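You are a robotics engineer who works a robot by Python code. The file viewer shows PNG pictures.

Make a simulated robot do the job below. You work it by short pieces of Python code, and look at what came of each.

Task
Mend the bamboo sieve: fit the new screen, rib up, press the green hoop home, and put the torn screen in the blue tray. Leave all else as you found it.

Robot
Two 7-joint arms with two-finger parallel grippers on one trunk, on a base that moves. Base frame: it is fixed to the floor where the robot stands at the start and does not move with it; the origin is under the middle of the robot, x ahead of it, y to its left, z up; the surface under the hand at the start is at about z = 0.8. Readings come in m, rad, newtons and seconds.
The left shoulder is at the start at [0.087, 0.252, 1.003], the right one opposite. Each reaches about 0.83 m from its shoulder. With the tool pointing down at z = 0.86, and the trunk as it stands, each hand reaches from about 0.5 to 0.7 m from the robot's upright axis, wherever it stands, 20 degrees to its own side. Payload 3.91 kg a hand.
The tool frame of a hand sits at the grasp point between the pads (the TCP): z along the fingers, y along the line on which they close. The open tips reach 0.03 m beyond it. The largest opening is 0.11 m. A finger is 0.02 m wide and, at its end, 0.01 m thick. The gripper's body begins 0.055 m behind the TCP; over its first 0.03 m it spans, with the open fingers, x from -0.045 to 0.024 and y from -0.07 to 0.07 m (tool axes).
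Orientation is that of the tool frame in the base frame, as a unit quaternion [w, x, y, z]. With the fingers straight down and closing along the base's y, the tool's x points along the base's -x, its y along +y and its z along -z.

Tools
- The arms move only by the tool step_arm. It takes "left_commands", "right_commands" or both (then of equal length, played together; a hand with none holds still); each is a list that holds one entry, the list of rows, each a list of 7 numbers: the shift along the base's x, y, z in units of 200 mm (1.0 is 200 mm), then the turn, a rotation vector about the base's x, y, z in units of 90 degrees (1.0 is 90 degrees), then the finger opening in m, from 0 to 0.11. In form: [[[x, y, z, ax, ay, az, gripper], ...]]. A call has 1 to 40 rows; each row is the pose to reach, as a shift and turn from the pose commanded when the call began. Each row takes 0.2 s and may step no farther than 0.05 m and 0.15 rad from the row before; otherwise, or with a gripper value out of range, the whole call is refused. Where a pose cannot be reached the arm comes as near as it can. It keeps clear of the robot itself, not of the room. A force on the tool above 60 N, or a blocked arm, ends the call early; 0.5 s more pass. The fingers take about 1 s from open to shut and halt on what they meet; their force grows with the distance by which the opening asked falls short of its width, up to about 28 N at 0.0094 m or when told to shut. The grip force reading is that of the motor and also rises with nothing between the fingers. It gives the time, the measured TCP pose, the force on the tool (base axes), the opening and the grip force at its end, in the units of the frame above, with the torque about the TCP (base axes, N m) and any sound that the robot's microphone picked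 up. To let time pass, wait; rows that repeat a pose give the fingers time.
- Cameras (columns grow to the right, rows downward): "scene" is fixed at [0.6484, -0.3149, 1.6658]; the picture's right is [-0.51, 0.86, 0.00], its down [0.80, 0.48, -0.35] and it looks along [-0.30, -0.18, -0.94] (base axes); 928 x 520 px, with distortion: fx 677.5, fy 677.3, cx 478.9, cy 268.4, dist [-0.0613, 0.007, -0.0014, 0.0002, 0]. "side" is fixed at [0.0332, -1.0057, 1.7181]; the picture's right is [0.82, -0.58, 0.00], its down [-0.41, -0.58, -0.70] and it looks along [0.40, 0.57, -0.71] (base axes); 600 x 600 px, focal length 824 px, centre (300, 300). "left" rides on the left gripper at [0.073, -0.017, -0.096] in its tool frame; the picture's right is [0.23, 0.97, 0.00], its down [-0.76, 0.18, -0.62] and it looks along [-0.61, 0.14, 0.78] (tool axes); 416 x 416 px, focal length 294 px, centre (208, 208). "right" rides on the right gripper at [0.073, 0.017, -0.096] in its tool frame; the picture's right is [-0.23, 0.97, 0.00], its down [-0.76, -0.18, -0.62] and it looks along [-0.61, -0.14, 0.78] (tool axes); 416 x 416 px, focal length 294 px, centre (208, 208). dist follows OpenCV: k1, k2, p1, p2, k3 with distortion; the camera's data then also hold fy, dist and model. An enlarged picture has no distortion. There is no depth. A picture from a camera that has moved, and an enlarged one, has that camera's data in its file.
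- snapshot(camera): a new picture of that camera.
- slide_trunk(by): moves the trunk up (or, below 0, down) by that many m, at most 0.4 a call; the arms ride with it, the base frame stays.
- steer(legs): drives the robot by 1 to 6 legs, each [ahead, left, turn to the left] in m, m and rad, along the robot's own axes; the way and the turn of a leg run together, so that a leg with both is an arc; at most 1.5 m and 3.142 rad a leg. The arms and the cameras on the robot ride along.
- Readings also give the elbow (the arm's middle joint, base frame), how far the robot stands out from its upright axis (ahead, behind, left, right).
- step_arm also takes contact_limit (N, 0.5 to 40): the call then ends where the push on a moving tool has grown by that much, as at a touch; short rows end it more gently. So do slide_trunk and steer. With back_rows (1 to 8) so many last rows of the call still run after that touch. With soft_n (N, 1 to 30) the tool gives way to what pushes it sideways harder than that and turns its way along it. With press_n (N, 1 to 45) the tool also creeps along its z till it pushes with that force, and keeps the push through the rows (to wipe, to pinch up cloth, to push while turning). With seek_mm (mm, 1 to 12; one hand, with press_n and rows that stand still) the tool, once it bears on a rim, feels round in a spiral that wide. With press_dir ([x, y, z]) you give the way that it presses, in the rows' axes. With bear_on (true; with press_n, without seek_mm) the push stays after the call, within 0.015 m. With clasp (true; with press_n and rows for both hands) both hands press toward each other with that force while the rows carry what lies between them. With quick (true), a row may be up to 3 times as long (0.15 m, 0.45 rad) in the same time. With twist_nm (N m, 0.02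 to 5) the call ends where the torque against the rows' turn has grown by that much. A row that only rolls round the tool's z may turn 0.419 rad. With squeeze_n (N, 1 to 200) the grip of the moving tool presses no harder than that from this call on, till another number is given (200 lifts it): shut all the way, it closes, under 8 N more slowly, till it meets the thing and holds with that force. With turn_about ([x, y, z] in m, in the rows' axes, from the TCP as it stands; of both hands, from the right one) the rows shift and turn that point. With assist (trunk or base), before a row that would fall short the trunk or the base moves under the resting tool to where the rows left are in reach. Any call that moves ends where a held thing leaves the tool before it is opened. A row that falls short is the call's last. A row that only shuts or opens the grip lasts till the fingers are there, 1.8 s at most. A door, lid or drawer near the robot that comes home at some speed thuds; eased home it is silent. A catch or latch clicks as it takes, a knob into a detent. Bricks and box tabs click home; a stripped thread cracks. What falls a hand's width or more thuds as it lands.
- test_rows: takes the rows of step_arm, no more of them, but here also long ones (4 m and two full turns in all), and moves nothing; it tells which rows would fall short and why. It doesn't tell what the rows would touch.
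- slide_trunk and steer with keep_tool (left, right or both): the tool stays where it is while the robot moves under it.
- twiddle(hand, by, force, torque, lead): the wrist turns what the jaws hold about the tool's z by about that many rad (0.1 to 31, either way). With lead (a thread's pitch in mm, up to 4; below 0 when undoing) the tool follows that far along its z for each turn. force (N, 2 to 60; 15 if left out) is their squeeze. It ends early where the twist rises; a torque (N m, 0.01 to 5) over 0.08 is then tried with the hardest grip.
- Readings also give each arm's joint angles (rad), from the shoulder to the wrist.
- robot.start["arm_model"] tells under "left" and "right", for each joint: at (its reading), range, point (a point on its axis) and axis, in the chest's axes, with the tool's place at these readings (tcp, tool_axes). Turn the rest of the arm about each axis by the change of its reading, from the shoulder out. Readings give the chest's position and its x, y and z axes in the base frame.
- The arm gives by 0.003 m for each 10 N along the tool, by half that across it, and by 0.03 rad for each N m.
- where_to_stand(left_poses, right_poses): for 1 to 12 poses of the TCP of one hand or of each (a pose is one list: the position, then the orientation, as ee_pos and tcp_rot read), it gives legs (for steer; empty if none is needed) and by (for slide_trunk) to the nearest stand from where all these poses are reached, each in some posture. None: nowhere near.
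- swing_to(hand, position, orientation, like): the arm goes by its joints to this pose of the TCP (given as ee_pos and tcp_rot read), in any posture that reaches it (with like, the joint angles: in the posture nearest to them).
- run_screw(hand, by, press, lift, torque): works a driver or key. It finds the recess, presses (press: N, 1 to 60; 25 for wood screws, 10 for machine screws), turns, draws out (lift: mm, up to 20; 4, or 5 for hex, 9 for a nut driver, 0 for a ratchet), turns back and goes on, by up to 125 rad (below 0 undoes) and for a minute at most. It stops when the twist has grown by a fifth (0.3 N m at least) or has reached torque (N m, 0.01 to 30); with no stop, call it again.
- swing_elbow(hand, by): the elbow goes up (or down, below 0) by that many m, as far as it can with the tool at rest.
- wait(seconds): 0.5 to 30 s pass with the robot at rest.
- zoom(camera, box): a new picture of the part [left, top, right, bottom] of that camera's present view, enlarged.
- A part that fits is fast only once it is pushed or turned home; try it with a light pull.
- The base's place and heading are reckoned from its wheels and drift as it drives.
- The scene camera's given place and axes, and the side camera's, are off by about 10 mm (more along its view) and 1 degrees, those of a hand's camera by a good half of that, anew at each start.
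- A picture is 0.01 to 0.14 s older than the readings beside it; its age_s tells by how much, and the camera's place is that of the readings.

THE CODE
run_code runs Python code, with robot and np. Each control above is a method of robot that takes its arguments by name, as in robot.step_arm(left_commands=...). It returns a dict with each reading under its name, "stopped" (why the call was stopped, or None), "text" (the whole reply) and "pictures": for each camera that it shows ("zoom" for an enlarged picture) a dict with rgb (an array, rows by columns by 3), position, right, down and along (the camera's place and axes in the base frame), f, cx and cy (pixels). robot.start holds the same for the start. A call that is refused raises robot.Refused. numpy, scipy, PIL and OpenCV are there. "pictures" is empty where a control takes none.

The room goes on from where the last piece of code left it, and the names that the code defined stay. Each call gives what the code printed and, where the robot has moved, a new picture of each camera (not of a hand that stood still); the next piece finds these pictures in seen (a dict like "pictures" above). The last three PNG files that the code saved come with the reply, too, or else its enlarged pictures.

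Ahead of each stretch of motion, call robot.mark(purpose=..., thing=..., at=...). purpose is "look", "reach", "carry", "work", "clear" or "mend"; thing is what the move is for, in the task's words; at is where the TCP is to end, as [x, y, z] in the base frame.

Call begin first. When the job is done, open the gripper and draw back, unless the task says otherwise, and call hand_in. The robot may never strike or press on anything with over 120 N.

Request:
begin()

```text
The code runs in /workdir/runs/start0.
t: 0.0
left_ee_pos: [0.4264, -0.0684, 1.0102]
left_tcp_rot: [0.001, 0.0, 1.0, 0.0]
left_ft_force: [-1.3, -0.1, -1.2]
left_wrist_torque: [0.0, 0.02, 0.0]
left_width: 0.1099
left_finger_force: 0.0
left_joint angles: [2.44, -0.009, -1.243, 1.513, -1.328, 1.901, -1.538]
left_elbow: [0.4054, 0.219, 1.093]
right_ee_pos: [0.3959, -0.4487, 0.9536]
right_tcp_rot: [0.0, -0.001, 1.0, 0.0]
right_ft_force: [0.0, -0.1, -0.5]
right_wrist_torque: [0.02, 0.01, 0.03]
right_width: 0.1102
right_finger_force: 0.0
right_joint angles: [0.641, 1.847, 0.241, 2.019, 1.934, -1.676, 0.499]
right_elbow: [0.1144, -0.5713, 1.1005]
trunk travel left (down, up): [-0.262, 0.252]
robot x, y, heading: [-0.0019, -0.0011, 0.0]
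stands out: [0.49, 0.32, 0.314, 0.645]
chest position: [0.0704, 0.0001, 1.0148]
chest axes: [[0.8134, 0.0, -0.5817], [0.0, 1.0, 0.0], [0.5817, 0.0, 0.8134]]
at 0 s; pictures: scene, right, left, side
```

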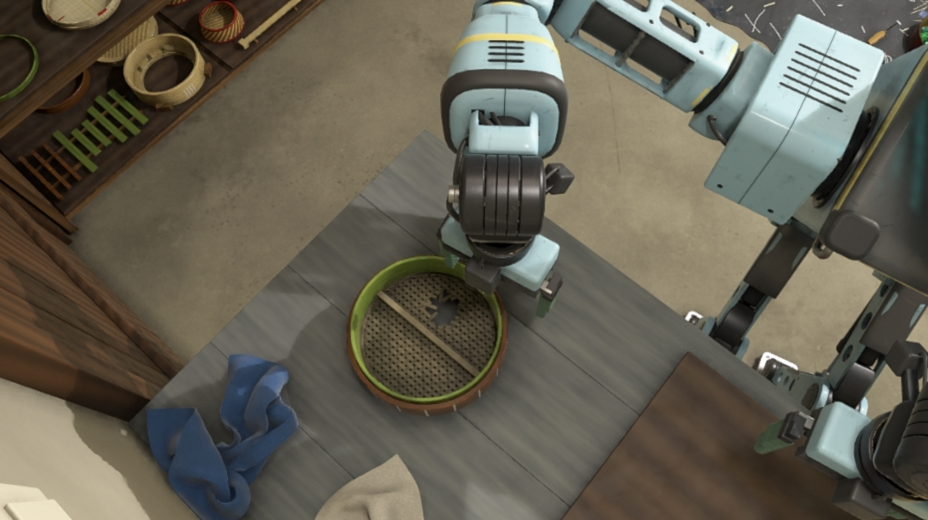

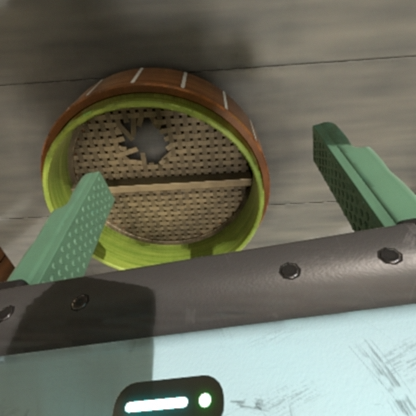

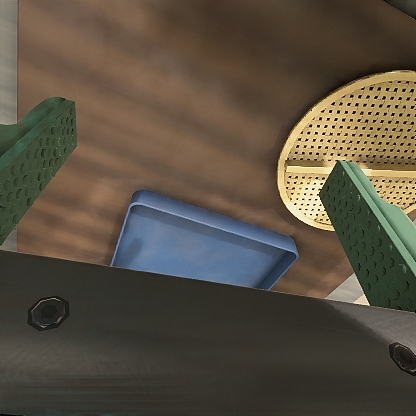

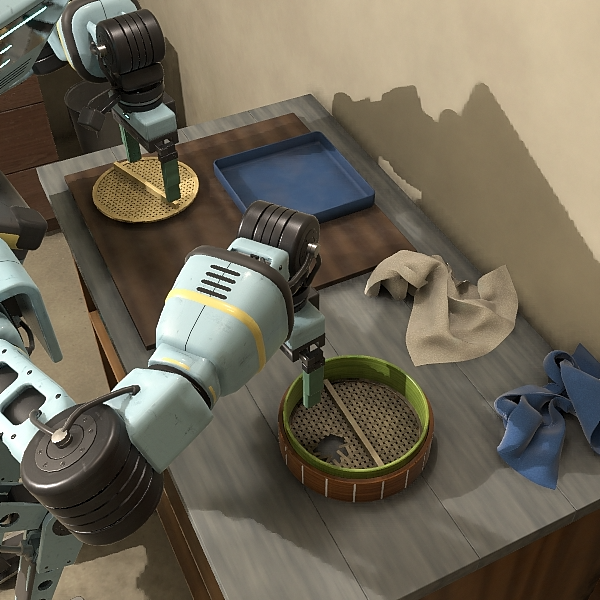

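```python
from PIL import Image
print(robot.start.keys())
for k,p in robot.start['pictures'].items():
    print(k,{a:(b if a!='rgb' else b.shape) for a,b in p.items()})
def Z(cam,box,name):
    r=robot.zoom(camera=cam,box=box); p=r['pictures']['zoom']
    Image.fromarray(p['rgb']).save(name+'.png'); print(name,{a:(b if a!='rgb' else b.shape) for a,b in p.items()}); return p
z1=Z('scene',[335,240,525,430],'z1')
z2=Z('side',[265,335,445,515],'z2')
z3=Z('side',[80,125,215,260],'z3')
print(robot.start['arm_model'])
```

```text
dict_keys(['stopped', 'text', 't', 'left_ee_pos', 'left_tcp_rot', 'left_ft_force', 'left_wrist_torque', 'left_width', 'left_finger_force', 'left_joint angles', 'left_elbow', 'right_ee_pos', 'right_tcp_rot', 'right_ft_force', 'right_wrist_torque', 'right_width', 'right_finger_force', 'right_joint angles', 'right_elbow', 'trunk travel left (down, up)', 'robot x, y, heading', 'stands out', 'chest position', 'chest axes', 'pictures', 'arm_model'])
scene {'position': array([ 0.6484, -0.3149,  1.6658]), 'right': array([-0.5134,  0.8582,  0.    ]), 'down': array([ 0.8024,  0.48  , -0.3545]), 'along': array([-0.3042, -0.182 , -0.935 ]), 'f': 677.5, 'cx': 478.9, 'cy': 268.4, 'fy': 677.3, 'dist': array([-0.0613,  0.007 , -0.0014,  0.0002,  0.    ]), 'model': 'radial', 'age_s': 0.046, 'rgb': (520, 928, 3)}
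right {'position': array([ 0.3234, -0.4333,  1.0504]), 'right': array([ 0.2257,  0.9742, -0.0011]), 'down': array([ 0.7613, -0.1757,  0.6241]), 'along': array([ 0.6079, -0.1417, -0.7813]), 'f': 294.5, 'cx': 208.0, 'cy': 208.0, 'age_s': 0.043, 'rgb': (416, 416, 3)}
left {'position': array([ 0.3542, -0.0853,  1.1065]), 'right': array([-2.258e-01,  9.741e-01, -2.000e-04]), 'down': array([0.7606, 0.1765, 0.6248]), 'along': array([ 0.6086,  0.1409, -0.7809]), 'f': 294.5, 'cx': 208.0, 'cy': 208.0, 'age_s': 0.022, 'rgb': (416, 416, 3)}
side {'position': array([ 0.0332, -1.0057,  1.7181]), 'right': array([ 0.8176, -0.5758,  0.    ]), 'down': array([-0.4113, -0.5839, -0.6999]), 'along': array([ 0.403 ,  0.5722, -0.7142]), 'f': 824.2, 'cx': 300.0, 'cy': 300.0, 'age_s': 0.033, 'rgb': (600, 600, 3)}
z1 {'position': array([ 0.6484, -0.3149,  1.6658]), 'right': array([-0.5134,  0.8582,  0.    ]), 'down': array([ 0.8024,  0.48  , -0.3545]), 'along': array([-0.3042, -0.182 , -0.935 ]), 'f': 1835.0, 'cx': 597.5, 'cy': 76.9, 'age_s': 0.046, 'rgb': (518, 928, 3)}
z2 {'position': array([ 0.0332, -1.0057,  1.7181]), 'right': array([ 0.8176, -0.5758,  0.    ]), 'down': array([-0.4113, -0.5839, -0.6999]), 'along': array([ 0.403 ,  0.5722, -0.7142]), 'f': 2747.5, 'cx': 116.7, 'cy': -116.7, 'age_s': 0.033, 'rgb': (600, 600, 3)}
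z3 {'position': array([ 0.0332, -1.0057,  1.7181]), 'right': array([ 0.8176, -0.5758,  0.    ]), 'down': array([-0.4113, -0.5839, -0.6999]), 'along': array([ 0.403 ,  0.5722, -0.7142]), 'f': 3663.3, 'cx': 977.8, 'cy': 777.8, 'age_s': 0.033, 'rgb': (600, 600, 3)}
{'left': {'at': [2.43997, -0.00803, -1.24355, 1.5139, -1.3275, 1.89997, -1.53798], 'range': [[-1.15192, 2.96706], [-0.40143, 2.56563], [-2.56563, 2.56563], [0.03491, 2.51327], [-2.86234, 2.86234], [-2.00713, 2.00713], [-3.00197, 3.00197]], 'point': [[0.02, 0.182, 0.0], [0.02, 0.252, 0.0], [0.0844, 0.2512, 0.0763], [0.2273, 0.2209, 0.2602], [0.2261, 0.1294, 0.3068], [0.1815, -0.0682, 0.358], [0.2135, -0.0682, 0.3133]], 'axis': [[0.0, -1.0, 0.0], [-0.7638, 0.0, 0.6455], [-0.6454, 0.0079, -0.7638], [0.7216, -0.3215, -0.6131], [0.2133, 0.9458, -0.2449], [0.813, -0.0328, 0.5813], [-0.5816, -0.0001, 0.8135]], 'slides': [False, False, False, False, False, False, False], 'tcp': [0.292, -0.0682, 0.2034], 'tool_axes': [[-0.8135, -0.0001, -0.5816], [-0.0001, 1.0, 0.0], [0.5816, 0.0001, -0.8135]]}, 'right': {'at': [0.64071, 1.84726, 0.24103, 2.01917, 1.93417, -1.67621, 0.49847], 'range': [[-1.15192, 2.96706], [-0.40143, 2.56563], [-2.56563, 2.56563], [0.03491, 2.51327], [-2.86234, 2.86234], [-2.00713, 2.00713], [-3.00197, 3.00197]], 'point': [[0.02, -0.182, 0.0], [0.02, -0.252, 0.0], [0.0037, -0.348, 0.0219], [-0.0151, -0.5702, 0.0958], [0.0526, -0.5486, 0.17], [0.1881, -0.4492, 0.2941], [0.2201, -0.4492, 0.2494]], 'axis': [[0.0, -1.0, 0.0], [-0.8017, 0.0, -0.5977], [-0.1632, -0.962, 0.2189], [-0.7497, 0.2651, 0.6063], [0.6486, 0.4758, 0.594], [0.3889, -0.8781, 0.2787], [0.5823, -0.0001, -0.813]], 'slides': [False, False, False, False, False, False, False], 'tcp': [0.2988, -0.4492, 0.1397], 'tool_axes': [[-0.813, -0.0003, -0.5823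], [-0.0002, 1.0, -0.0003], [0.5823, -0.0001, -0.813]]}}
at 0 s; pictures: z1.png, z2.png, z3.png
```

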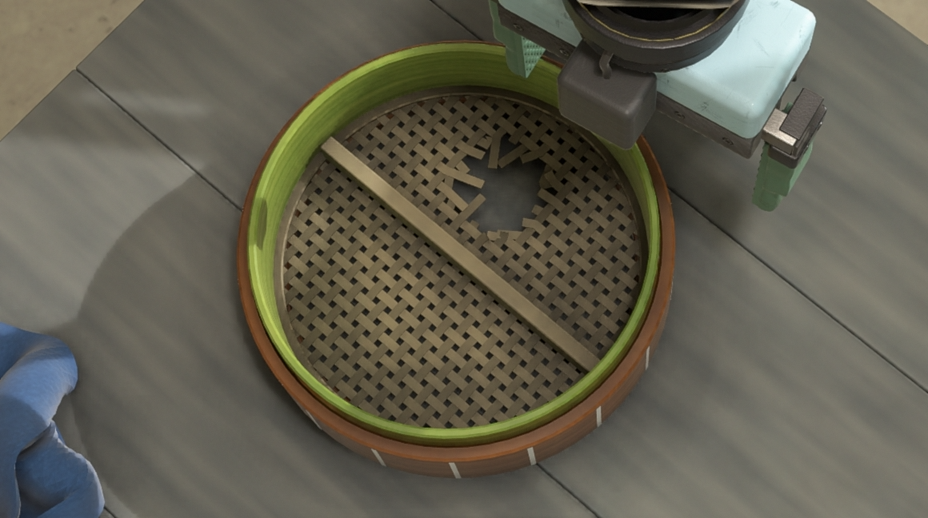

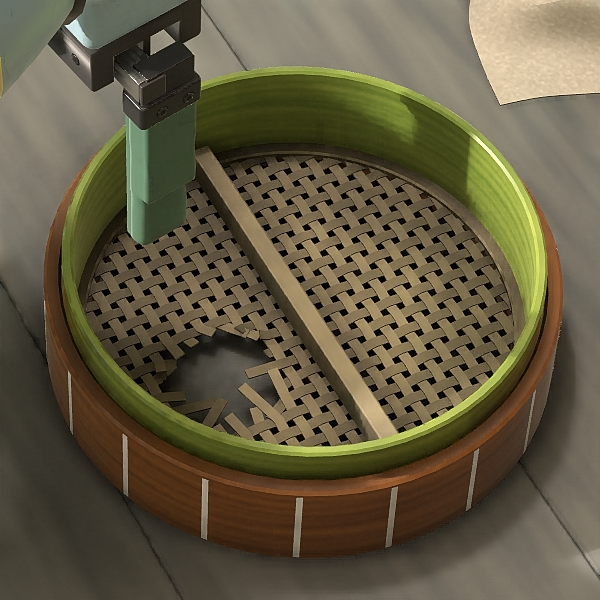

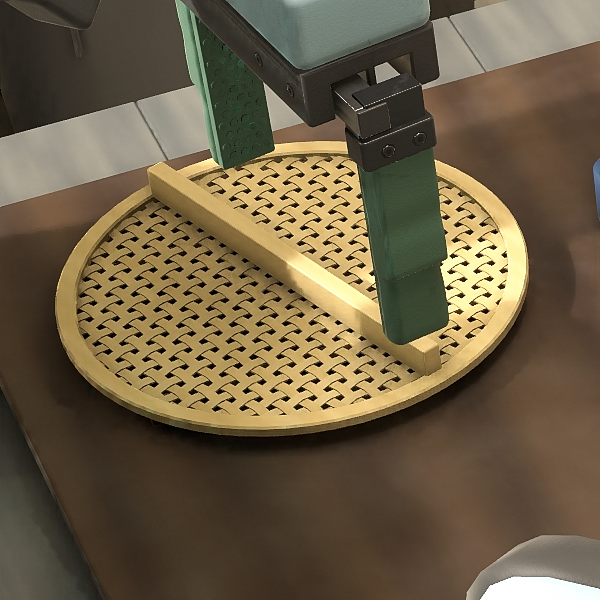

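```python
S0=robot.start['pictures']
z4=Z('right',[30,50,280,300],'z4')
z5=Z('left',[240,60,416,236],'z5')
z6=Z('side',[200,100,400,300],'z6')
```

```text
z4 {'position': array([ 0.3234, -0.4333,  1.0504]), 'right': array([ 0.2257,  0.9742, -0.0011]), 'down': array([ 0.7613, -0.1757,  0.6241]), 'along': array([ 0.6079, -0.1417, -0.7813]), 'f': 490.0, 'cx': 296.2, 'cy': 262.9, 'age_s': 0.043, 'rgb': (416, 416, 3)}
z5 {'position': array([ 0.3542, -0.0853,  1.1065]), 'right': array([-2.258e-01,  9.741e-01, -2.000e-04]), 'down': array([0.7606, 0.1765, 0.6248]), 'along': array([ 0.6086,  0.1409, -0.7809]), 'f': 696.1, 'cx': -75.6, 'cy': 349.8, 'age_s': 0.022, 'rgb': (416, 416, 3)}
z6 {'position': array([ 0.0332, -1.0057,  1.7181]), 'right': array([ 0.8176, -0.5758,  0.    ]), 'down': array([-0.4113, -0.5839, -0.6999]), 'along': array([ 0.403 ,  0.5722, -0.7142]), 'f': 2472.7, 'cx': 300.0, 'cy': 600.0, 'age_s': 0.033, 'rgb': (600, 600, 3)}
at 0 s; pictures: z4.png, z5.png, z6.png
```

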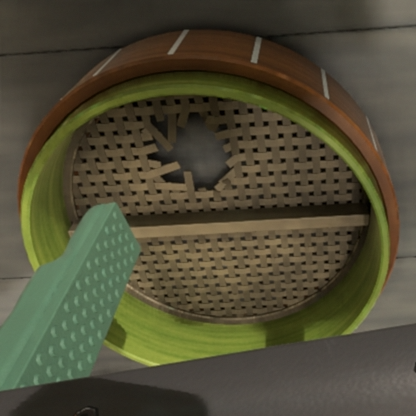

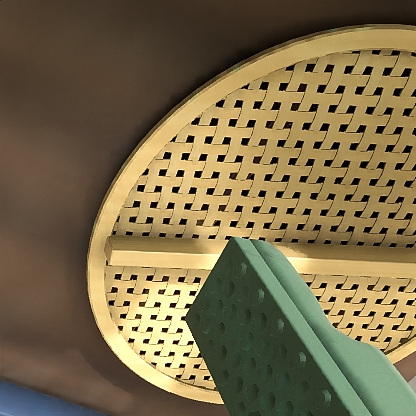

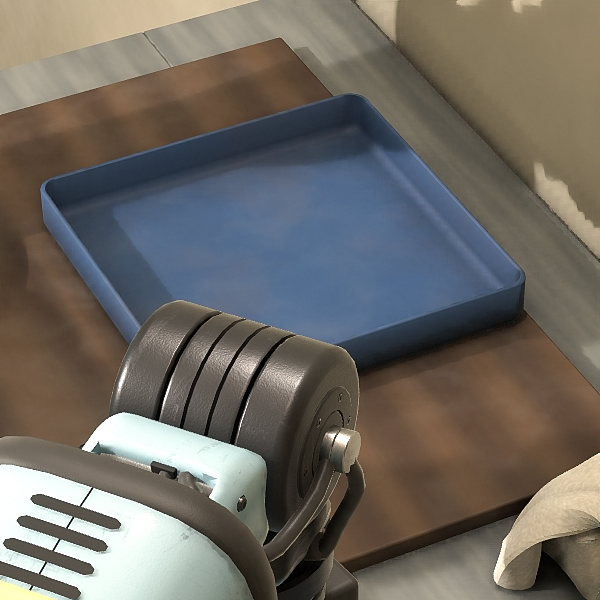

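```python
import cv2
from scipy.optimize import least_squares
from scipy.spatial.transform import Rotation as Rot
def ray(p,u,v):
    if 'dist' in p:
        K=np.array([[p['f'],0,p['cx']],[0,p['fy'],p['cy']],[0,0,1]])
        x,y=cv2.undistortPoints(np.array([[[u,v]]],float),K,np.array(p['dist']))[0,0]
    else: x=(u-p['cx'])/p['f']; y=(v-p['cy'])/p['f']
    d=np.array(p['along'])+x*np.array(p['right'])+y*np.array(p['down'])
    return np.array(p['position']),d/np.linalg.norm(d)
def onz(p,u,v,z):
    o,d=ray(p,u,v); return o+d*(z-o[2])/d[2]
def proj(p,X):
    X=np.atleast_2d(X)-np.array(p['position'])
    c=np.stack([X@np.array(p['right']),X@np.array(p['down']),X@np.array(p['along'])],1)
    if 'dist' in p:
        K=np.array([[p['f'],0,p['cx']],[0,p['fy'],p['cy']],[0,0,1]])
        return cv2.projectPoints(c,np.zeros(3),np.zeros(3),K,np.array(p['dist']))[0][:,0]
    return np.stack([p['cx']+p['f']*c[:,0]/c[:,2],p['cy']+p['f']*c[:,1]/c[:,2]],1)
def tri(*obs):
    A=np.zeros((3,3));b=np.zeros(3);R=[]
    for p,u,v in obs:
        o,d=ray(p,u,v);M=np.eye(3)-np.outer(d,d);A+=M;b+=M@o;R.append((o,M))
    X=np.linalg.solve(A,b)
    return X,[round(float(np.linalg.norm(M@(X-o))),4) for o,M in R]
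np.set_printoptions(precision=4,suppress=True)
# rib ends, torn screen
print('rib end A',tri((z1,326,143),(z4,366,219)))
print('rib end B',tri((z2,203,151),(z4,70,235)))
print('tear tip',tri((z1,492,236),(z2,246,388),(z4,224,185)))
for z in (0.80,0.83,0.86):
    print(z,'hoop scene',[onz(z1,*q,z) for q in [(247,255),(661,255),(455,41),(455,445)]])
    print(z,'hoop side',[onz(z2,*q,z) for q in [(61,262),(548,270),(300,66),(305,460)]])
print('new rib end',tri((z3,431,346),(z5,108,258)))
print('tray corners',tri((z6,523,283),(S0['left'],132,205)), tri((z6,43,187),(S0['left'],298,252)))
```

```text
rib end A (array([ 0.4659, -0.4904,  0.8872]), [0.0651, 0.0651])
rib end B (array([ 0.4029, -0.5163,  0.94  ]), [0.015, 0.015])
tear tip (array([ 0.4574, -0.5049,  0.7652]), [0.0129, 0.0102, 0.0152])
0.8 hoop scene [array([ 0.5339, -0.5822,  0.8   ]), array([ 0.4304, -0.4093,  0.8   ]), array([ 0.3872, -0.5556,  0.8   ]), array([ 0.5594, -0.446 ,  0.8   ])]
0.8 hoop side [array([ 0.4066, -0.4356,  0.8   ]), array([ 0.5681, -0.5542,  0.8   ]), array([ 0.5524, -0.4084,  0.8   ]), array([ 0.4306, -0.5684,  0.8   ])]
0.83 hoop scene [array([ 0.5378, -0.573 ,  0.83  ]), array([ 0.438, -0.406,  0.83 ]), array([ 0.3962, -0.5473,  0.83  ]), array([ 0.5625, -0.4415,  0.83  ])]
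0.83 hoop side [array([ 0.3944, -0.4542,  0.83  ]), array([ 0.5506, -0.569 ,  0.83  ]), array([ 0.5354, -0.4279,  0.83  ]), array([ 0.4176, -0.5827,  0.83  ])]
0.86 hoop scene [array([ 0.5418, -0.5637,  0.86  ]), array([ 0.4455, -0.4028,  0.86  ]), array([ 0.4053, -0.5389,  0.86  ]), array([ 0.5656, -0.4369,  0.86  ])]
0.86 hoop side [array([ 0.3822, -0.4729,  0.86  ]), array([ 0.5331, -0.5837,  0.86  ]), array([ 0.5185, -0.4474,  0.86  ]), array([ 0.4046, -0.597 ,  0.86  ])]
new rib end (array([0.5101, 0.0453, 0.8051]), [0.0007, 0.0007])
tray corners (array([ 0.7422, -0.1419,  0.7629]), [0.0769, 0.0769]) (array([0.6266, 0.1091, 0.8116]), [0.0061, 0.0061])
at 0 s; pictures: none, as the robot has not moved
```

```python
za=Z('scene',[420,230,580,330],'za')
zb=Z('scene',[740,380,900,480],'zb')
zc=Z('side',[270,320,370,420],'zc')
def T(r,h):
    q=np.array(r[h+'_tcp_rot']); return np.array(r[h+'_ee_pos']),Rot.from_quat([q[1],q[2],q[3],q[0]])
for h in('left','right'):
    p,R=T(robot.start,h)
    for s in(-1,1):
        X=p+R.apply([0,s*0.06,0.03])
        print(h,s,X,'za',proj(za,X),'zb',proj(zb,X),'zc',proj(zc,X),'z3',proj(z3,X),proj(S0[h],X))
```

```text
za {'position': array([ 0.6484, -0.3149,  1.6658]), 'right': array([-0.5134,  0.8582,  0.    ]), 'down': array([ 0.8024,  0.48  , -0.3545]), 'along': array([-0.3042, -0.182 , -0.935 ]), 'f': 3504.7, 'cx': 354.4, 'cy': 198.7, 'age_s': 0.046, 'rgb': (518, 928, 3)}
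zb {'position': array([ 0.6484, -0.3149,  1.6658]), 'right': array([-0.5134,  0.8582,  0.    ]), 'down': array([ 0.8024,  0.48  , -0.3545]), 'along': array([-0.3042, -0.182 , -0.935 ]), 'f': 3320.7, 'cx': -1247.4, 'cy': -554.3, 'age_s': 0.046, 'rgb': (518, 928, 3)}
zc {'position': array([ 0.0332, -1.0057,  1.7181]), 'right': array([ 0.8176, -0.5758,  0.    ]), 'down': array([-0.4113, -0.5839, -0.6999]), 'along': array([ 0.403 ,  0.5722, -0.7142]), 'f': 4945.5, 'cx': 180.0, 'cy': -120.0, 'age_s': 0.033, 'rgb': (600, 600, 3)}
left -1 [ 0.4265 -0.1284  0.9802] za [[1777.8683 1001.2529]] zb [[101.3349 206.1181]] zc [[-584.7205 -776.1352]] z3 [[411.3456 291.7783]] [[ 82.3014 139.9286]]
left 1 [ 0.4265 -0.0084  0.9802] za [[2378.4142 1337.3582]] zb [[670.3516 524.5776]] zc [[ -814.9527 -1016.1297]] z3 [[240.8047 114.0062]] [[320.5049 188.0806]]
right -1 [ 0.396  -0.5087  0.9236] za [[194.6142  57.7134]] zb [[-1398.7969  -687.8846]] zc [[231.8764 458.0021]] z3 [[1016.2266 1205.9458]] [[ 99.069  187.7111]]
right 1 [ 0.3958 -0.3887  0.9236] za [[650.958  310.3499]] zb [[-966.4116 -448.5118]] zc [[-92.7452  96.4188]] z3 [[775.7684 938.1087]] [[337.0531 139.3671]]
at 0 s; pictures: za.png, zb.png, zc.png
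```

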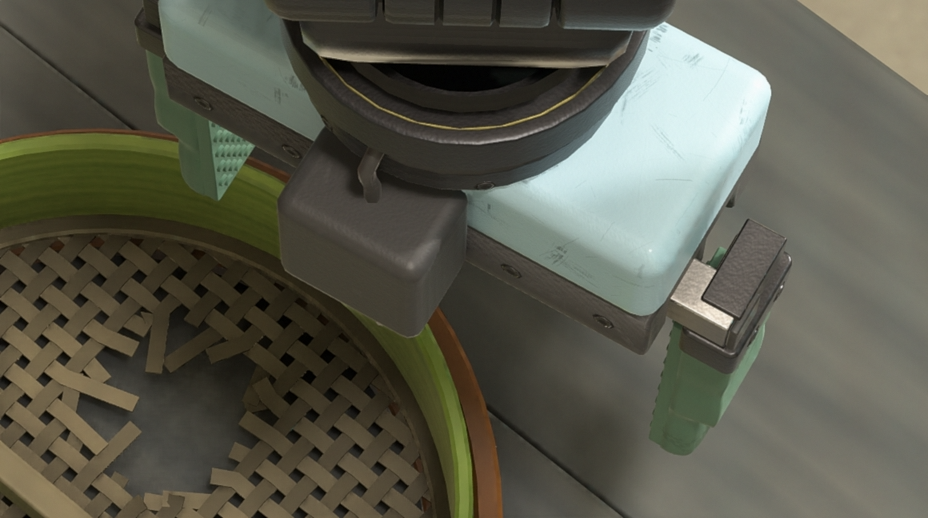

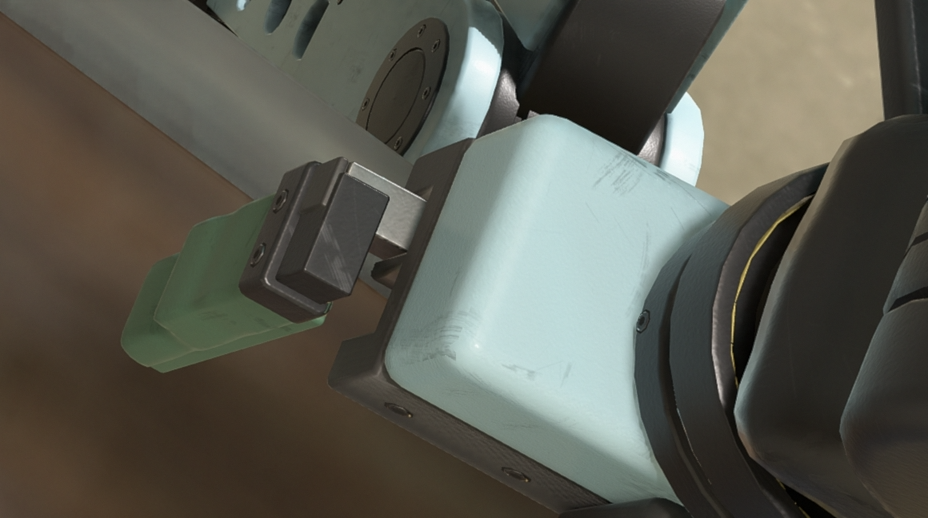

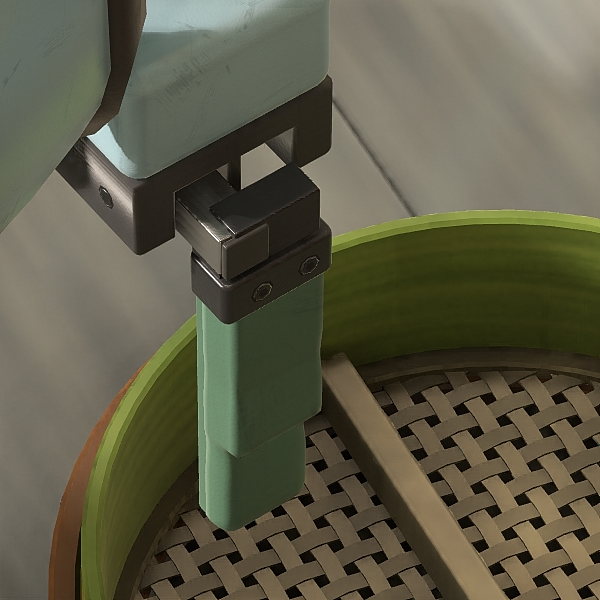

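```python
def big(p,name,s=2,box=None):
    im=p['rgb']
    if box: im=im[box[1]:box[3],box[0]:box[2]]
    Image.fromarray(cv2.resize(im,None,fx=s,fy=s,interpolation=cv2.INTER_CUBIC)).save(name+'.png')
zt=Z('right',[105,105,185,185],'zt')
zs=Z('side',[300,420,360,480],'zs')
big(zt,'zt',2)
big(z4,'z4b',2)
```

```text
zt {'position': array([ 0.3234, -0.4333,  1.0504]), 'right': array([ 0.2257,  0.9742, -0.0011]), 'down': array([ 0.7613, -0.1757,  0.6241]), 'along': array([ 0.6079, -0.1417, -0.7813]), 'f': 1531.4, 'cx': 535.6, 'cy': 535.6, 'age_s': 0.043, 'rgb': (416, 416, 3)}
zs {'position': array([ 0.0332, -1.0057,  1.7181]), 'right': array([ 0.8176, -0.5758,  0.    ]), 'down': array([-0.4113, -0.5839, -0.6999]), 'along': array([ 0.403 ,  0.5722, -0.7142]), 'f': 8242.4, 'cx': 0.0, 'cy': -1200.0, 'age_s': 0.033, 'rgb': (600, 600, 3)}
at 0 s; pictures: zs.png, zt.png, z4b.png
```

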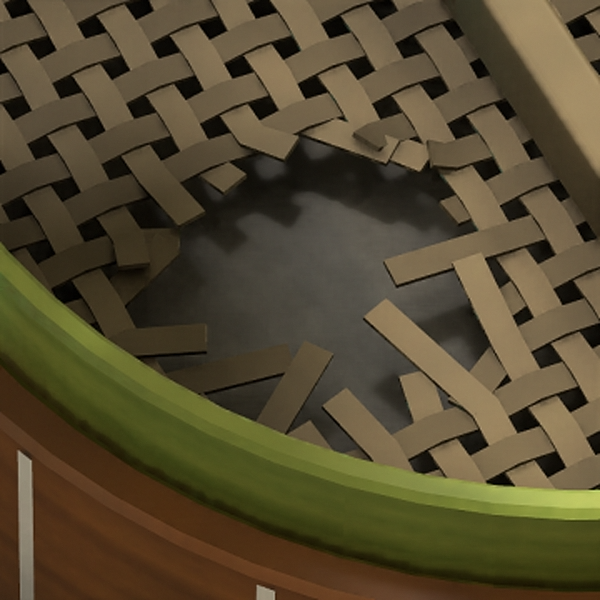

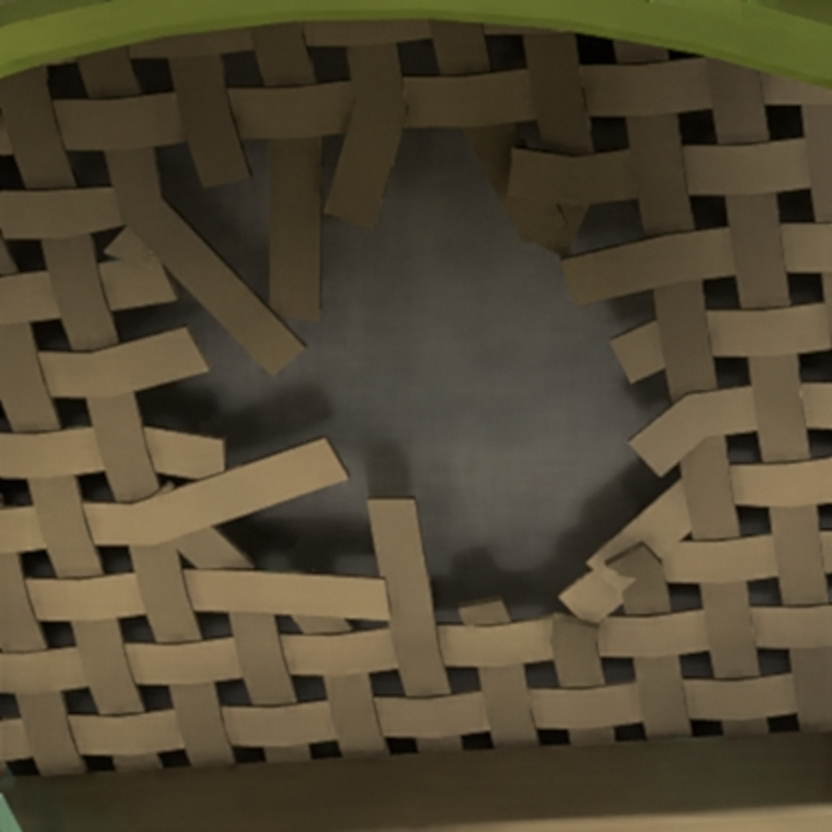

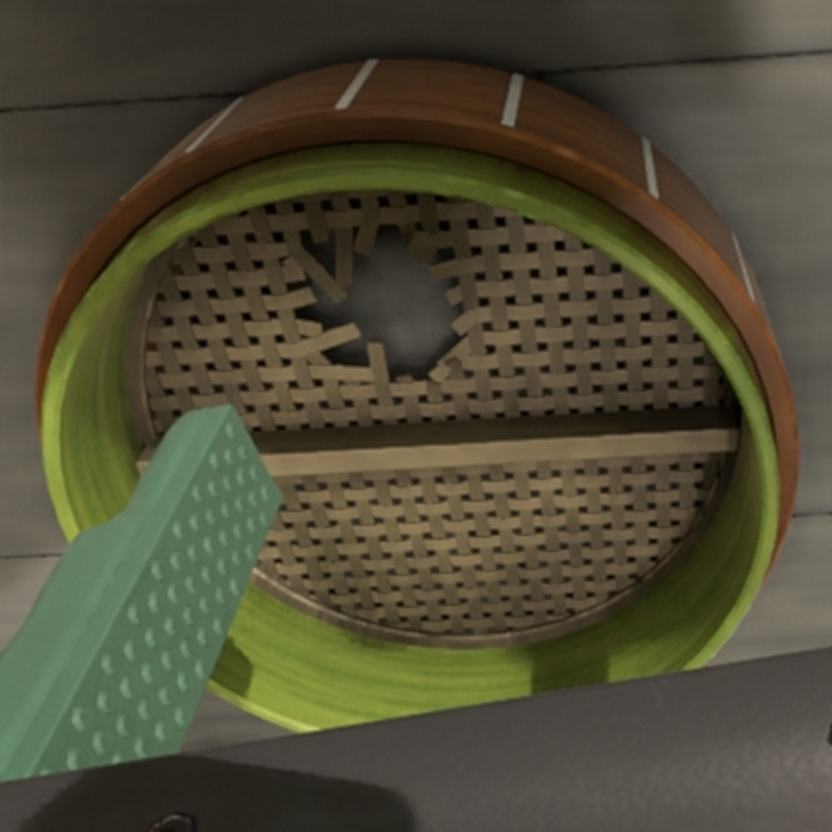

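```python
def corr(p,c):
    R=Rot.from_rotvec(c[3:6]); q=dict(p)
    q['position']=np.array(p['position'])+c[:3]
    for k in('right','down','along'): q[k]=R.apply(np.array(p[k],float))
    return q
pl,Rl=T(robot.start,'left'); pr,Rr=T(robot.start,'right')
L=lambda *a: pl+Rl.apply(a); Rt=lambda *a: pr+Rr.apply(a)
known=[('scene',za,(219,199),Rt(-.01,-.055,.03)),('scene',za,(186,183),Rt(-.009,-.064,.03)),('scene',za,(685,455),Rt(-.009,.064,.03)),('scene',za,(650,437),Rt(-.01,.055,.03)),
('scene',zb,(162,372),L(-.01,-.055,.03)),('scene',zb,(122,345),L(-.009,-.064,.03)),
('side',zc,(225,531),Rt(.009,-.064,.03)),('side',zc,(304,493),Rt(-.009,-.064,.03)),('side',zc,(200,505),Rt(.01,-.055,.03)),
('side',z3,(398,345),L(.009,-.064,.03)),('side',z3,(447,326),L(-.009,-.064,.03)),('side',z3,(222,168),L(.01,.055,.03)),('side',z3,(274,151),L(-.01,.055,.03))]
pts=[[('right',zt,(196.5,249)),('side',zs,(391,273)),('scene',za,(136,426))],
[('right',zt,(168.5,229)),('side',zs,(375,310)),('scene',za,(136,401))],
[('right',zt,(144,180)),('side',zs,(334,398)),('scene',za,(154,373))],
[('right',z4,(369,220)),('side',zc,(333,356))],
[('left',z5,(108,258)),('side',z3,(431,346))]]
hoop=[('scene',z1,q) for q in[(247,255),(661,255),(455,42),(300,113),(380,58),(259,185),(640,160)]]+[('side',z2,q) for q in[(61,262),(548,270),(300,66),(400,85),(500,158),(220,73),(90,165)]]+[('right',z4,(u/2,v/2)) for u,v in[(41,430),(70,535),(300,730),(710,665),(779,500),(760,590),(215,692)]]
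news=[('side',z3,q) for q in[(55,300),(528,268),(310,141),(130,194),(470,177),(280,428),(140,404),(460,371)]]+[('left',z5,q) for q in[(88,280),(130,160),(220,78),(340,32),(140,376),(200,400)]]
cams=['scene','side','right','left']
def res(x):
    C={c:x[6*i:6*i+6] for i,c in enumerate(cams)}; r=[]
    for c in cams:
        s=1 if c in('scene','side') else .55
        r+=list(C[c][:3]/(.01*s))+list(C[c][3:]/(.0175*s))
    for c,p,q,X in known:
        o,d=ray(corr(p,C[c]),*q); r+=list(np.cross(d,X-o)/.001)
    for ob in pts:
        X,e=tri(*[(corr(p,C[c]),*q) for c,p,q in ob])
        for c,p,q in ob:
            o,d=ray(corr(p,C[c]),*q); r+=list(np.cross(d,X-o)/.0005)
    for obs,h in((hoop,x[24:28]),(news,x[28:32])):
        for c,p,q in obs:
            X=onz(corr(p,C[c]),*q,h[2]); r.append((np.linalg.norm(X[:2]-h[:2])-h[3])/.0008)
    return np.array(r)
x0=np.r_[np.zeros(24),.48,-.5,.85,.095,.5,.13,.8,.09]
s=least_squares(res,x0); C={c:s.x[6*i:6*i+6] for i,c in enumerate(cams)}
cov=np.sqrt(np.diag(np.linalg.inv(s.jac.T@s.jac)))
print(C,s.x[24:],cov[24:],s.cost); print(s.fun[-35:].round(1))
for ob in pts: print(tri(*[(corr(p,C[c]),*q) for c,p,q in ob]))
```

```text
{'scene': array([-0.0146, -0.0037, -0.0011, -0.0198,  0.0019, -0.0011]), 'side': array([-0.0057,  0.0035,  0.0019,  0.0084, -0.0011, -0.0092]), 'right': array([-0.005 ,  0.0061,  0.0091,  0.0012, -0.0012, -0.0103]), 'left': array([ 0.0095, -0.006 , -0.0036, -0.0081, -0.0023, -0.006 ])} [ 0.4671 -0.5097  0.8571  0.0945  0.4834  0.104   0.8315  0.0927] [0.0008 0.0007 0.0015 0.0005 0.0027 0.006  0.0048 0.0007] 36.8638517443688
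[ 0.7  1.   0.1  0.4 -0.1 -0.4 -2.8  0.9  0.4  0.1  0.2 -2.1  1.6 -0.6
  1.4 -0.5 -0.6  1.  -0.5 -0.2  0.1  0.4  0.  -0.1  0.1 -0.5  0.4 -1.1
  0.4 -0.4 -0.   0.1  0.2  0.1  0.3]
(array([ 0.434 , -0.5184,  0.8096]), [0.0006, 0.0004, 0.0004])
(array([ 0.4287, -0.5218,  0.8101]), [0.0004, 0.0003, 0.0003])
(array([ 0.4195, -0.5246,  0.8034]), [0.0014, 0.0011, 0.0014])
(array([ 0.4825, -0.4232,  0.8221]), [0.0004, 0.0004])
(array([0.4981, 0.0169, 0.8462]), [0.0001, 0.0001])
at 0 s; pictures: none, as the robot has not moved
```

```python
cs=lambda p:corr(p,C['side']); cc=lambda p:corr(p,C['scene']); cr=lambda p:corr(p,C['right']); cl=lambda p:corr(p,C['left'])
H=s.x[24:28].copy()
def oncyl(p,u,v,c,r,far=False):
    o,d=ray(p,u,v); a=d[:2]@d[:2]; b=2*(o[:2]-c[:2])@d[:2]; k=(o[:2]-c[:2])@(o[:2]-c[:2])-r*r
    t=(-b+(1 if far else -1)*np.sqrt(b*b-4*a*k))/2/a; return o+t*d
def tang(p,u,v,c):
    o,d=ray(p,u,v); n=np.array([-d[1],d[0]]);n/=np.linalg.norm(n); return (o[:2]-c[:2])@n
print('frame radius',tang(cs(z2),42,285,H),tang(cs(z2),563,290,H),tang(cc(z1),237,265,H),tang(cc(z1),676,250,H),tang(cr(z4),18,200,H),tang(cr(z4),400,225,H))
for q in[(298,497),(297,557),(205,479),(204,539),(393,487),(389,547)]: print('stripe',oncyl(cs(z2),*q,H,.1015))
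print('hoop inner bottom',oncyl(cs(z2),300,143,H,.090,True),oncyl(cc(z1),455,86,H,.090,True))
print('rib',onz(cc(z1),326,142,.823),onz(cc(z1),594,364,.823),onz(cr(z4),369,220,.823),onz(cr(z4),140,232,.823),onz(cs(z2),203,149,.823),onz(cs(z2),387,435,.823))
print('rib w',onz(cc(z1),321,147,.823),onz(cc(z1),331,137,.823))
for z in(.835,.85): print('tray',[onz(cs(z6),*q,z) for q in[(38,183),(358,90),(530,282)]])
print('board',[onz(cs(S0['side']),*q,.82) for q in[(66,176),(294,113),(146,345),(414,247)]],onz(cc(S0['scene']),688,352,.82))
print('board corner',tri((cs(S0['side']),146,345),(cc(S0['scene']),688,352)))
print('table',[onz(cs(S0['side']),*q,.80) for q in[(36,168),(311,94),(226,598),(430,598),(598,500)]],onz(cc(S0['scene']),427,129,.80),onz(cc(S0['scene']),130,422,.80))
print('cloths',[onz(cc(S0['scene']),*q,.80) for q in[(397,455),(422,500),(318,515),(298,425),(288,370),(230,355)]],[onz(cs(S0['side']),*q,.80) for q in[(364,292),(415,365)]])
e1=Z('side',[405,380,445,420],'e1'); e2=Z('side',[320,465,370,515],'e2'); e3=Z('scene',[400,385,460,425],'e3')
```

```text
frame radius 0.10292989283353637 -0.10077656870906947 0.08688461386809924 -0.10187189489136395 -0.08977098629750356 0.09990413628313034
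stripe [ 0.4029 -0.5882  0.84  ]
stripe [ 0.404  -0.5891  0.7984]
stripe [ 0.3799 -0.5616  0.8393]
stripe [ 0.3801 -0.562   0.798 ]
stripe [ 0.4339 -0.6056  0.8403]
stripe [ 0.4353 -0.606   0.798 ]
hoop inner bottom [ 0.5233 -0.4393  0.8126] [ 0.3932 -0.561   0.8113]
rib [ 0.4532 -0.5962  0.823 ] [ 0.4806 -0.4276  0.823 ] [ 0.4815 -0.4233  0.823 ] [ 0.4581 -0.5555  0.823 ] [ 0.4826 -0.4244  0.823 ] [ 0.4549 -0.5786  0.823 ]
rib w [ 0.4565 -0.5969  0.823 ] [ 0.4498 -0.5955  0.823 ]
tray [array([0.6176, 0.0983, 0.835 ]), array([0.8344, 0.0644, 0.835 ]), array([ 0.7973, -0.1523,  0.835 ])]
tray [array([0.6076, 0.0796, 0.85  ]), array([0.8207, 0.0464, 0.85  ]), array([ 0.7842, -0.1667,  0.85  ])]
board [array([0.3879, 0.234 , 0.82  ]), array([0.8432, 0.1603, 0.82  ]), array([ 0.3102, -0.2162,  0.82  ]), array([ 0.7703, -0.283 ,  0.82  ])] [ 0.3189 -0.2106  0.82  ]
board corner (array([ 0.3141, -0.2084,  0.8098]), [0.0012, 0.0012])
table [array([0.3608, 0.3178, 0.8   ]), array([0.9321, 0.2243, 0.8   ]), array([ 0.2048, -0.6019,  0.8   ]), array([ 0.3964, -0.74  ,  0.8   ]), array([ 0.6556, -0.7681,  0.8   ])] [ 0.196  -0.6866  0.8   ] [ 0.7619 -0.7841  0.8   ]
cloths [array([ 0.6159, -0.4644,  0.8   ]), array([ 0.6453, -0.4087,  0.8   ]), array([ 0.7259, -0.508 ,  0.8   ]), array([ 0.65  , -0.5932,  0.8   ]), array([ 0.5989, -0.6467,  0.8   ]), array([ 0.6228, -0.7258,  0.8   ])] [array([ 0.6511, -0.3018,  0.8   ]), array([ 0.6162, -0.4637,  0.8   ])]
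e1 {'position': array([ 0.0332, -1.0057,  1.7181]), 'right': array([ 0.8176, -0.5758,  0.    ]), 'down': array([-0.4113, -0.5839, -0.6999]), 'along': array([ 0.403 ,  0.5722, -0.7142]), 'f': 12363.6, 'cx': -1575.0, 'cy': -1200.0, 'age_s': 0.033, 'rgb': (600, 600, 3)}
e2 {'position': array([ 0.0332, -1.0057,  1.7181]), 'right': array([ 0.8176, -0.5758,  0.    ]), 'down': array([-0.4113, -0.5839, -0.6999]), 'along': array([ 0.403 ,  0.5722, -0.7142]), 'f': 9890.9, 'cx': -240.0, 'cy': -1980.0, 'age_s': 0.033, 'rgb': (600, 600, 3)}
e3 {'position': array([ 0.6484, -0.3149,  1.6658]), 'right': array([-0.5134,  0.8582,  0.    ]), 'down': array([ 0.8024,  0.48  , -0.3545]), 'along': array([-0.3042, -0.182 , -0.935 ]), 'f': 8668.1, 'cx': 1092.2, 'cy': -1496.5, 'age_s': 0.046, 'rgb': (518, 928, 3)}
at 0 s; pictures: e1.png, e2.png, e3.png
```

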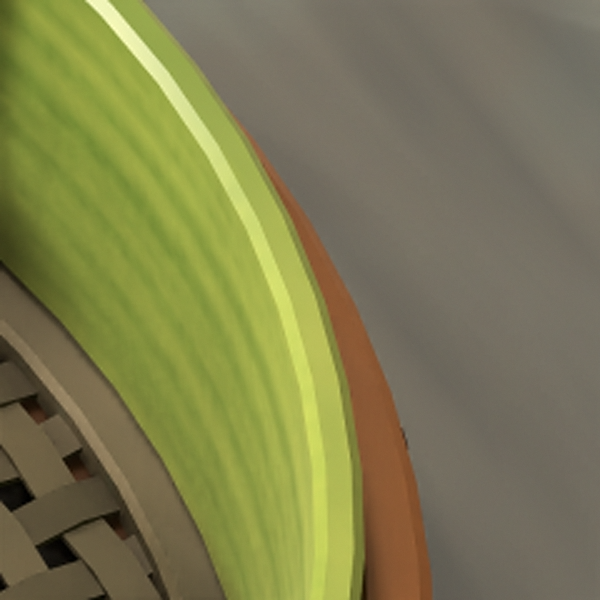

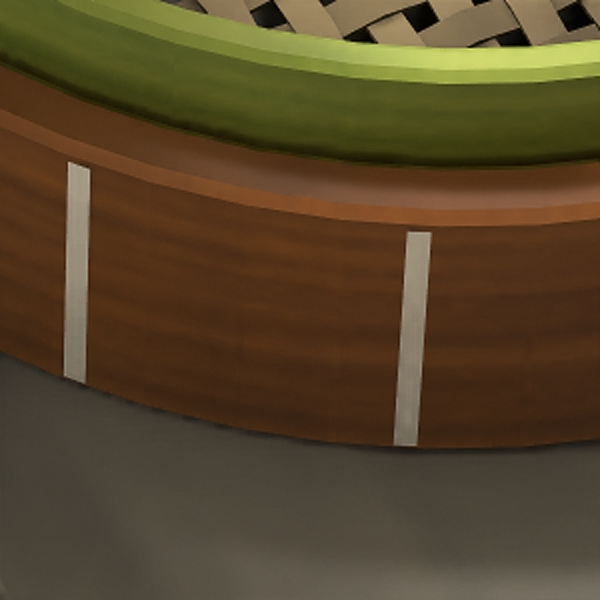

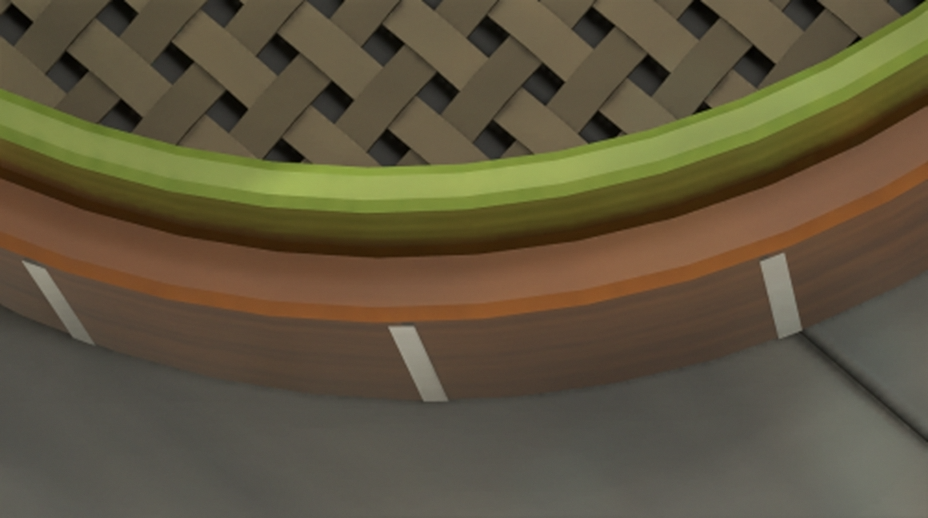

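```python
b1=Z('side',[0,230,260,600],'b1'); b2=Z('scene',[660,200,928,440],'b2')
sc=cc(S0['scene']); sd=cs(S0['side'])
for z in(0,.1,.2,.3): print(z,[onz(sc,*q,z) for q in[(686,316),(762,352),(330,0),(70,215),(180,365),(700,5)]])
big(S0['side'],'sidebig',2)
```

```text
b1 {'position': array([ 0.0332, -1.0057,  1.7181]), 'right': array([ 0.8176, -0.5758,  0.    ]), 'down': array([-0.4113, -0.5839, -0.6999]), 'along': array([ 0.403 ,  0.5722, -0.7142]), 'f': 1336.6, 'cx': 486.5, 'cy': 113.5, 'age_s': 0.033, 'rgb': (600, 600, 3)}
b2 {'position': array([ 0.6484, -0.3149,  1.6658]), 'right': array([-0.5134,  0.8582,  0.    ]), 'down': array([ 0.8024,  0.48  , -0.3545]), 'along': array([-0.3042, -0.182 , -0.935 ]), 'f': 1418.3, 'cx': -125.6, 'cy': 146.1, 'age_s': 0.046, 'rgb': (518, 928, 3)}
0 [array([-0.0709, -0.15  ,  0.    ]), array([-0.0816,  0.0573,  0.    ]), array([-0.4616, -1.5558,  0.    ]), array([ 0.533 , -1.7534,  0.    ]), array([ 0.7008, -1.1981, -0.    ]), array([-1.0317, -0.5329, -0.    ])]
0.1 [array([-0.0286, -0.1602,  0.1   ]), array([-0.0386,  0.0347,  0.1   ]), array([-0.3958, -1.4815,  0.1   ]), array([ 0.539 , -1.6672,  0.1   ]), array([ 0.6968, -1.1453,  0.1   ]), array([-0.9317, -0.52  ,  0.1   ])]
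0.2 [array([ 0.0137, -0.1703,  0.2   ]), array([0.0043, 0.0121, 0.2   ]), array([-0.33  , -1.4072,  0.2   ]), array([ 0.5451, -1.581 ,  0.2   ]), array([ 0.6927, -1.0925,  0.2   ]), array([-0.8316, -0.5071,  0.2   ])]
0.3 [array([ 0.0561, -0.1804,  0.3   ]), array([ 0.0473, -0.0105,  0.3   ]), array([-0.2642, -1.3329,  0.3   ]), array([ 0.5511, -1.4948,  0.3   ]), array([ 0.6887, -1.0396,  0.3   ]), array([-0.7316, -0.4943,  0.3   ])]
at 0 s; pictures: b1.png, b2.png, sidebig.png
```

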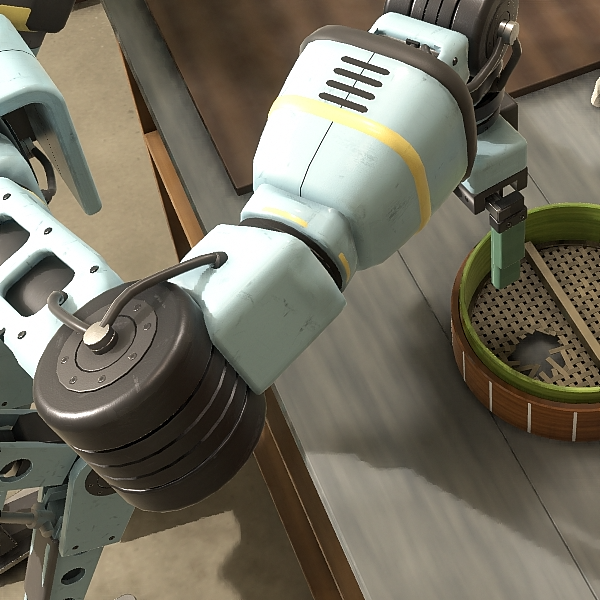

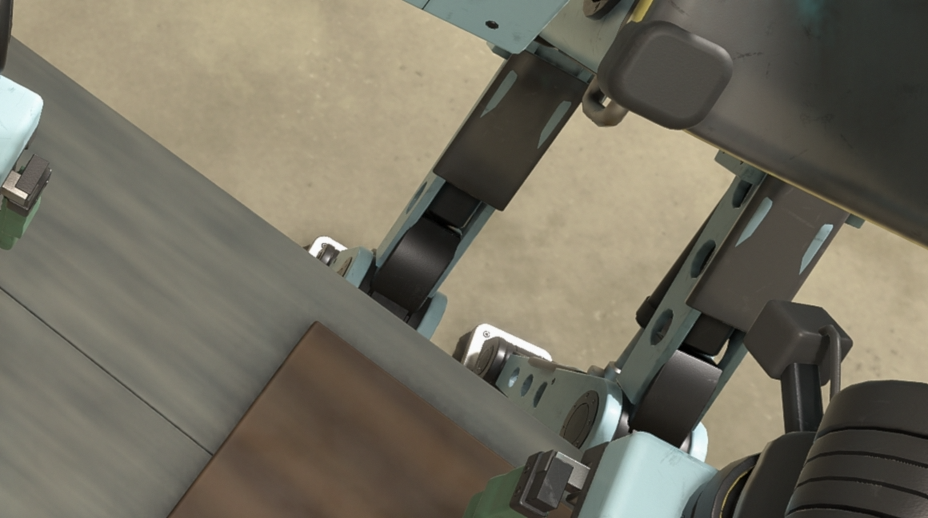

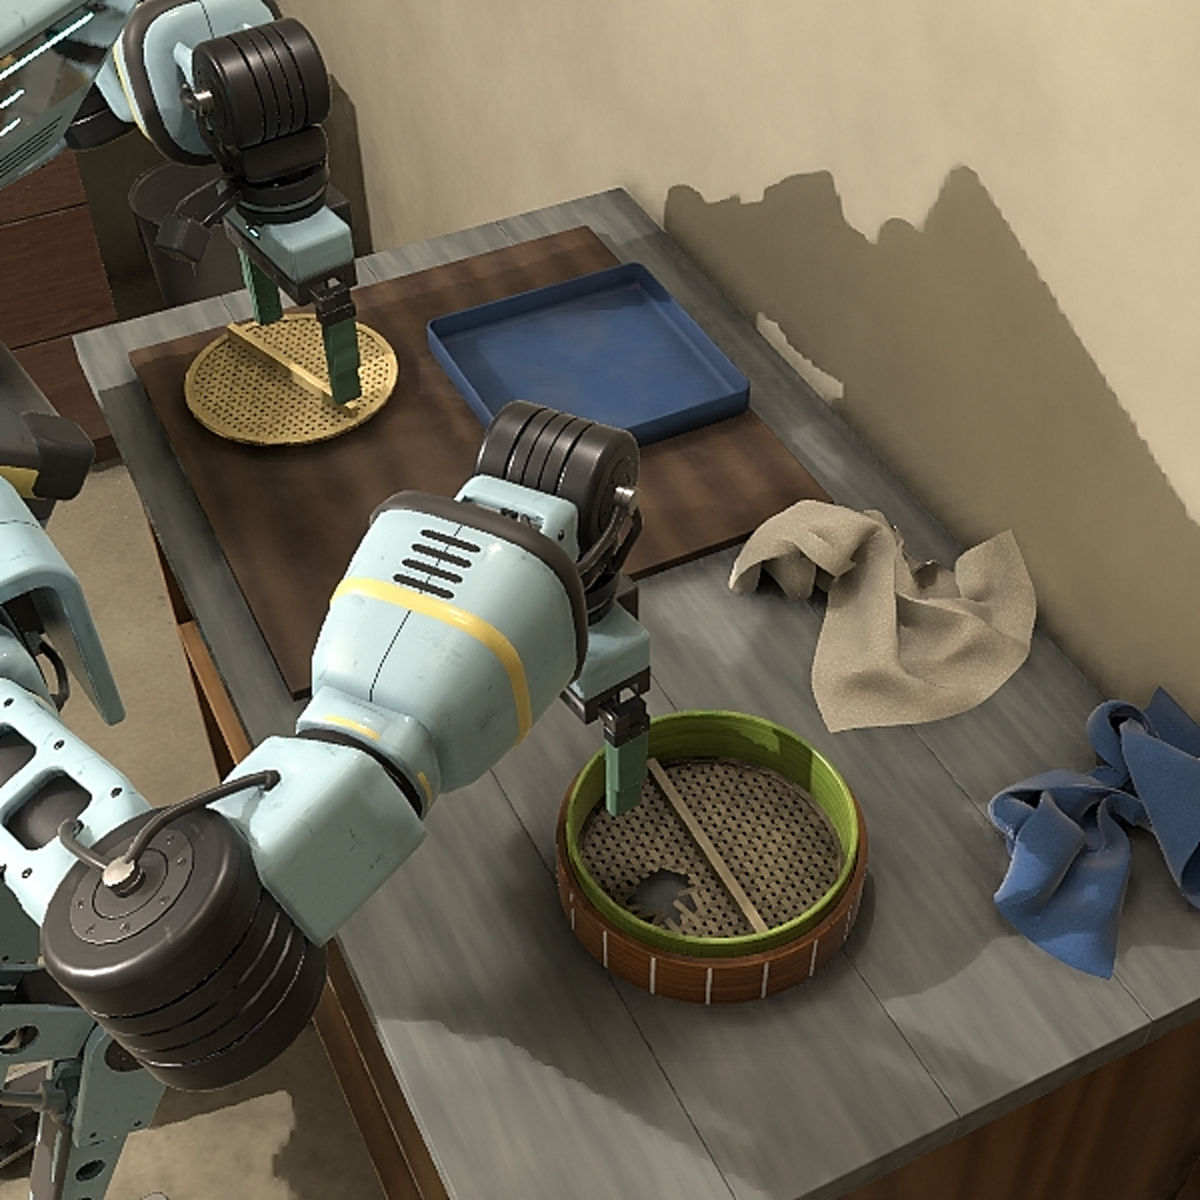

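```python
def ony(p,u,v,y):
    o,d=ray(p,u,v); return o+d*(y-o[1])/d[1]
print('knees',ony(cc(b2),670,440,.105),ony(cc(b2),400,312,-.105),ony(cc(b2),690,400,.105),ony(cc(b2),415,270,-.105))
print('knee side',ony(sd,92,545,-.15),ony(sd,70,530,-.15))
print('drawer',[onz(sd,89,312,z) for z in(.75,.7,.6,.5)])
for z in(.812,.815,.82):
    P=np.array([onz(corr(p,C[c]),*q,z) for c,p,q in news[:8]])
    f=least_squares(lambda h:np.linalg.norm(P[:,:2]-h[:2],axis=1)-h[2],[.5,.1,.09]).x
    print('new',z,f,onz(cs(z3),155,166,z+.011),onz(cs(z3),431,346,z+.011))
DOWN=Rot.from_quat([0,1,0,0])
def ori(yaw,lean=None):
    R=Rot.from_euler('z',yaw,degrees=True)*DOWN
    return R if lean is None else Rot.from_rotvec(np.radians(lean))*R
def q4(R): x,y,z,w=R.as_quat(); return [float(w),float(x),float(y),float(z)]
LP=[[.467,-.51,.845]+q4(ori(81)),[.467,-.51,.95]+q4(ori(81)),[.49,.12,.85]+q4(ori(95)),[.71,-.03,.85]+q4(ori(90)),[.71,-.03,.92]+q4(ori(90)),[.46,-.11,.85]+q4(ori(85))]
RP=[[.452,-.60,.874]+q4(ori(-9)),[.41,-.80,.95]+q4(ori(-9))]
print(robot.where_to_stand(left_poses=LP,right_poses=RP)['text'])
```

```text
knees [0.1564 0.105  0.5308] [ 0.1378 -0.105   0.4574] [0.1214 0.105  0.5385] [ 0.0863 -0.105   0.4358]
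knee side [ 0.1519 -0.15    0.3009] [ 0.1254 -0.15    0.384 ]
drawer [array([ 0.2909, -0.0359,  0.75  ]), array([0.3045, 0.0139, 0.7   ]), array([0.3316, 0.1136, 0.6   ]), array([0.3588, 0.2132, 0.5   ])]
new 0.812 [0.4934 0.1282 0.0947] [0.4774 0.2157 0.823 ] [0.5107 0.044  0.823 ]
new 0.815 [0.4919 0.1245 0.0944] [0.4759 0.2116 0.826 ] [0.5091 0.0406 0.826 ]
new 0.82 [0.4893 0.1182 0.0939] [0.4734 0.2048 0.831 ] [0.5064 0.0347 0.831 ]
legs: [[-0.075, -0.3, 0.0], [0.0, 0.0, -0.524]]
by: 0.0
at 0 s; pictures: scene, side
```

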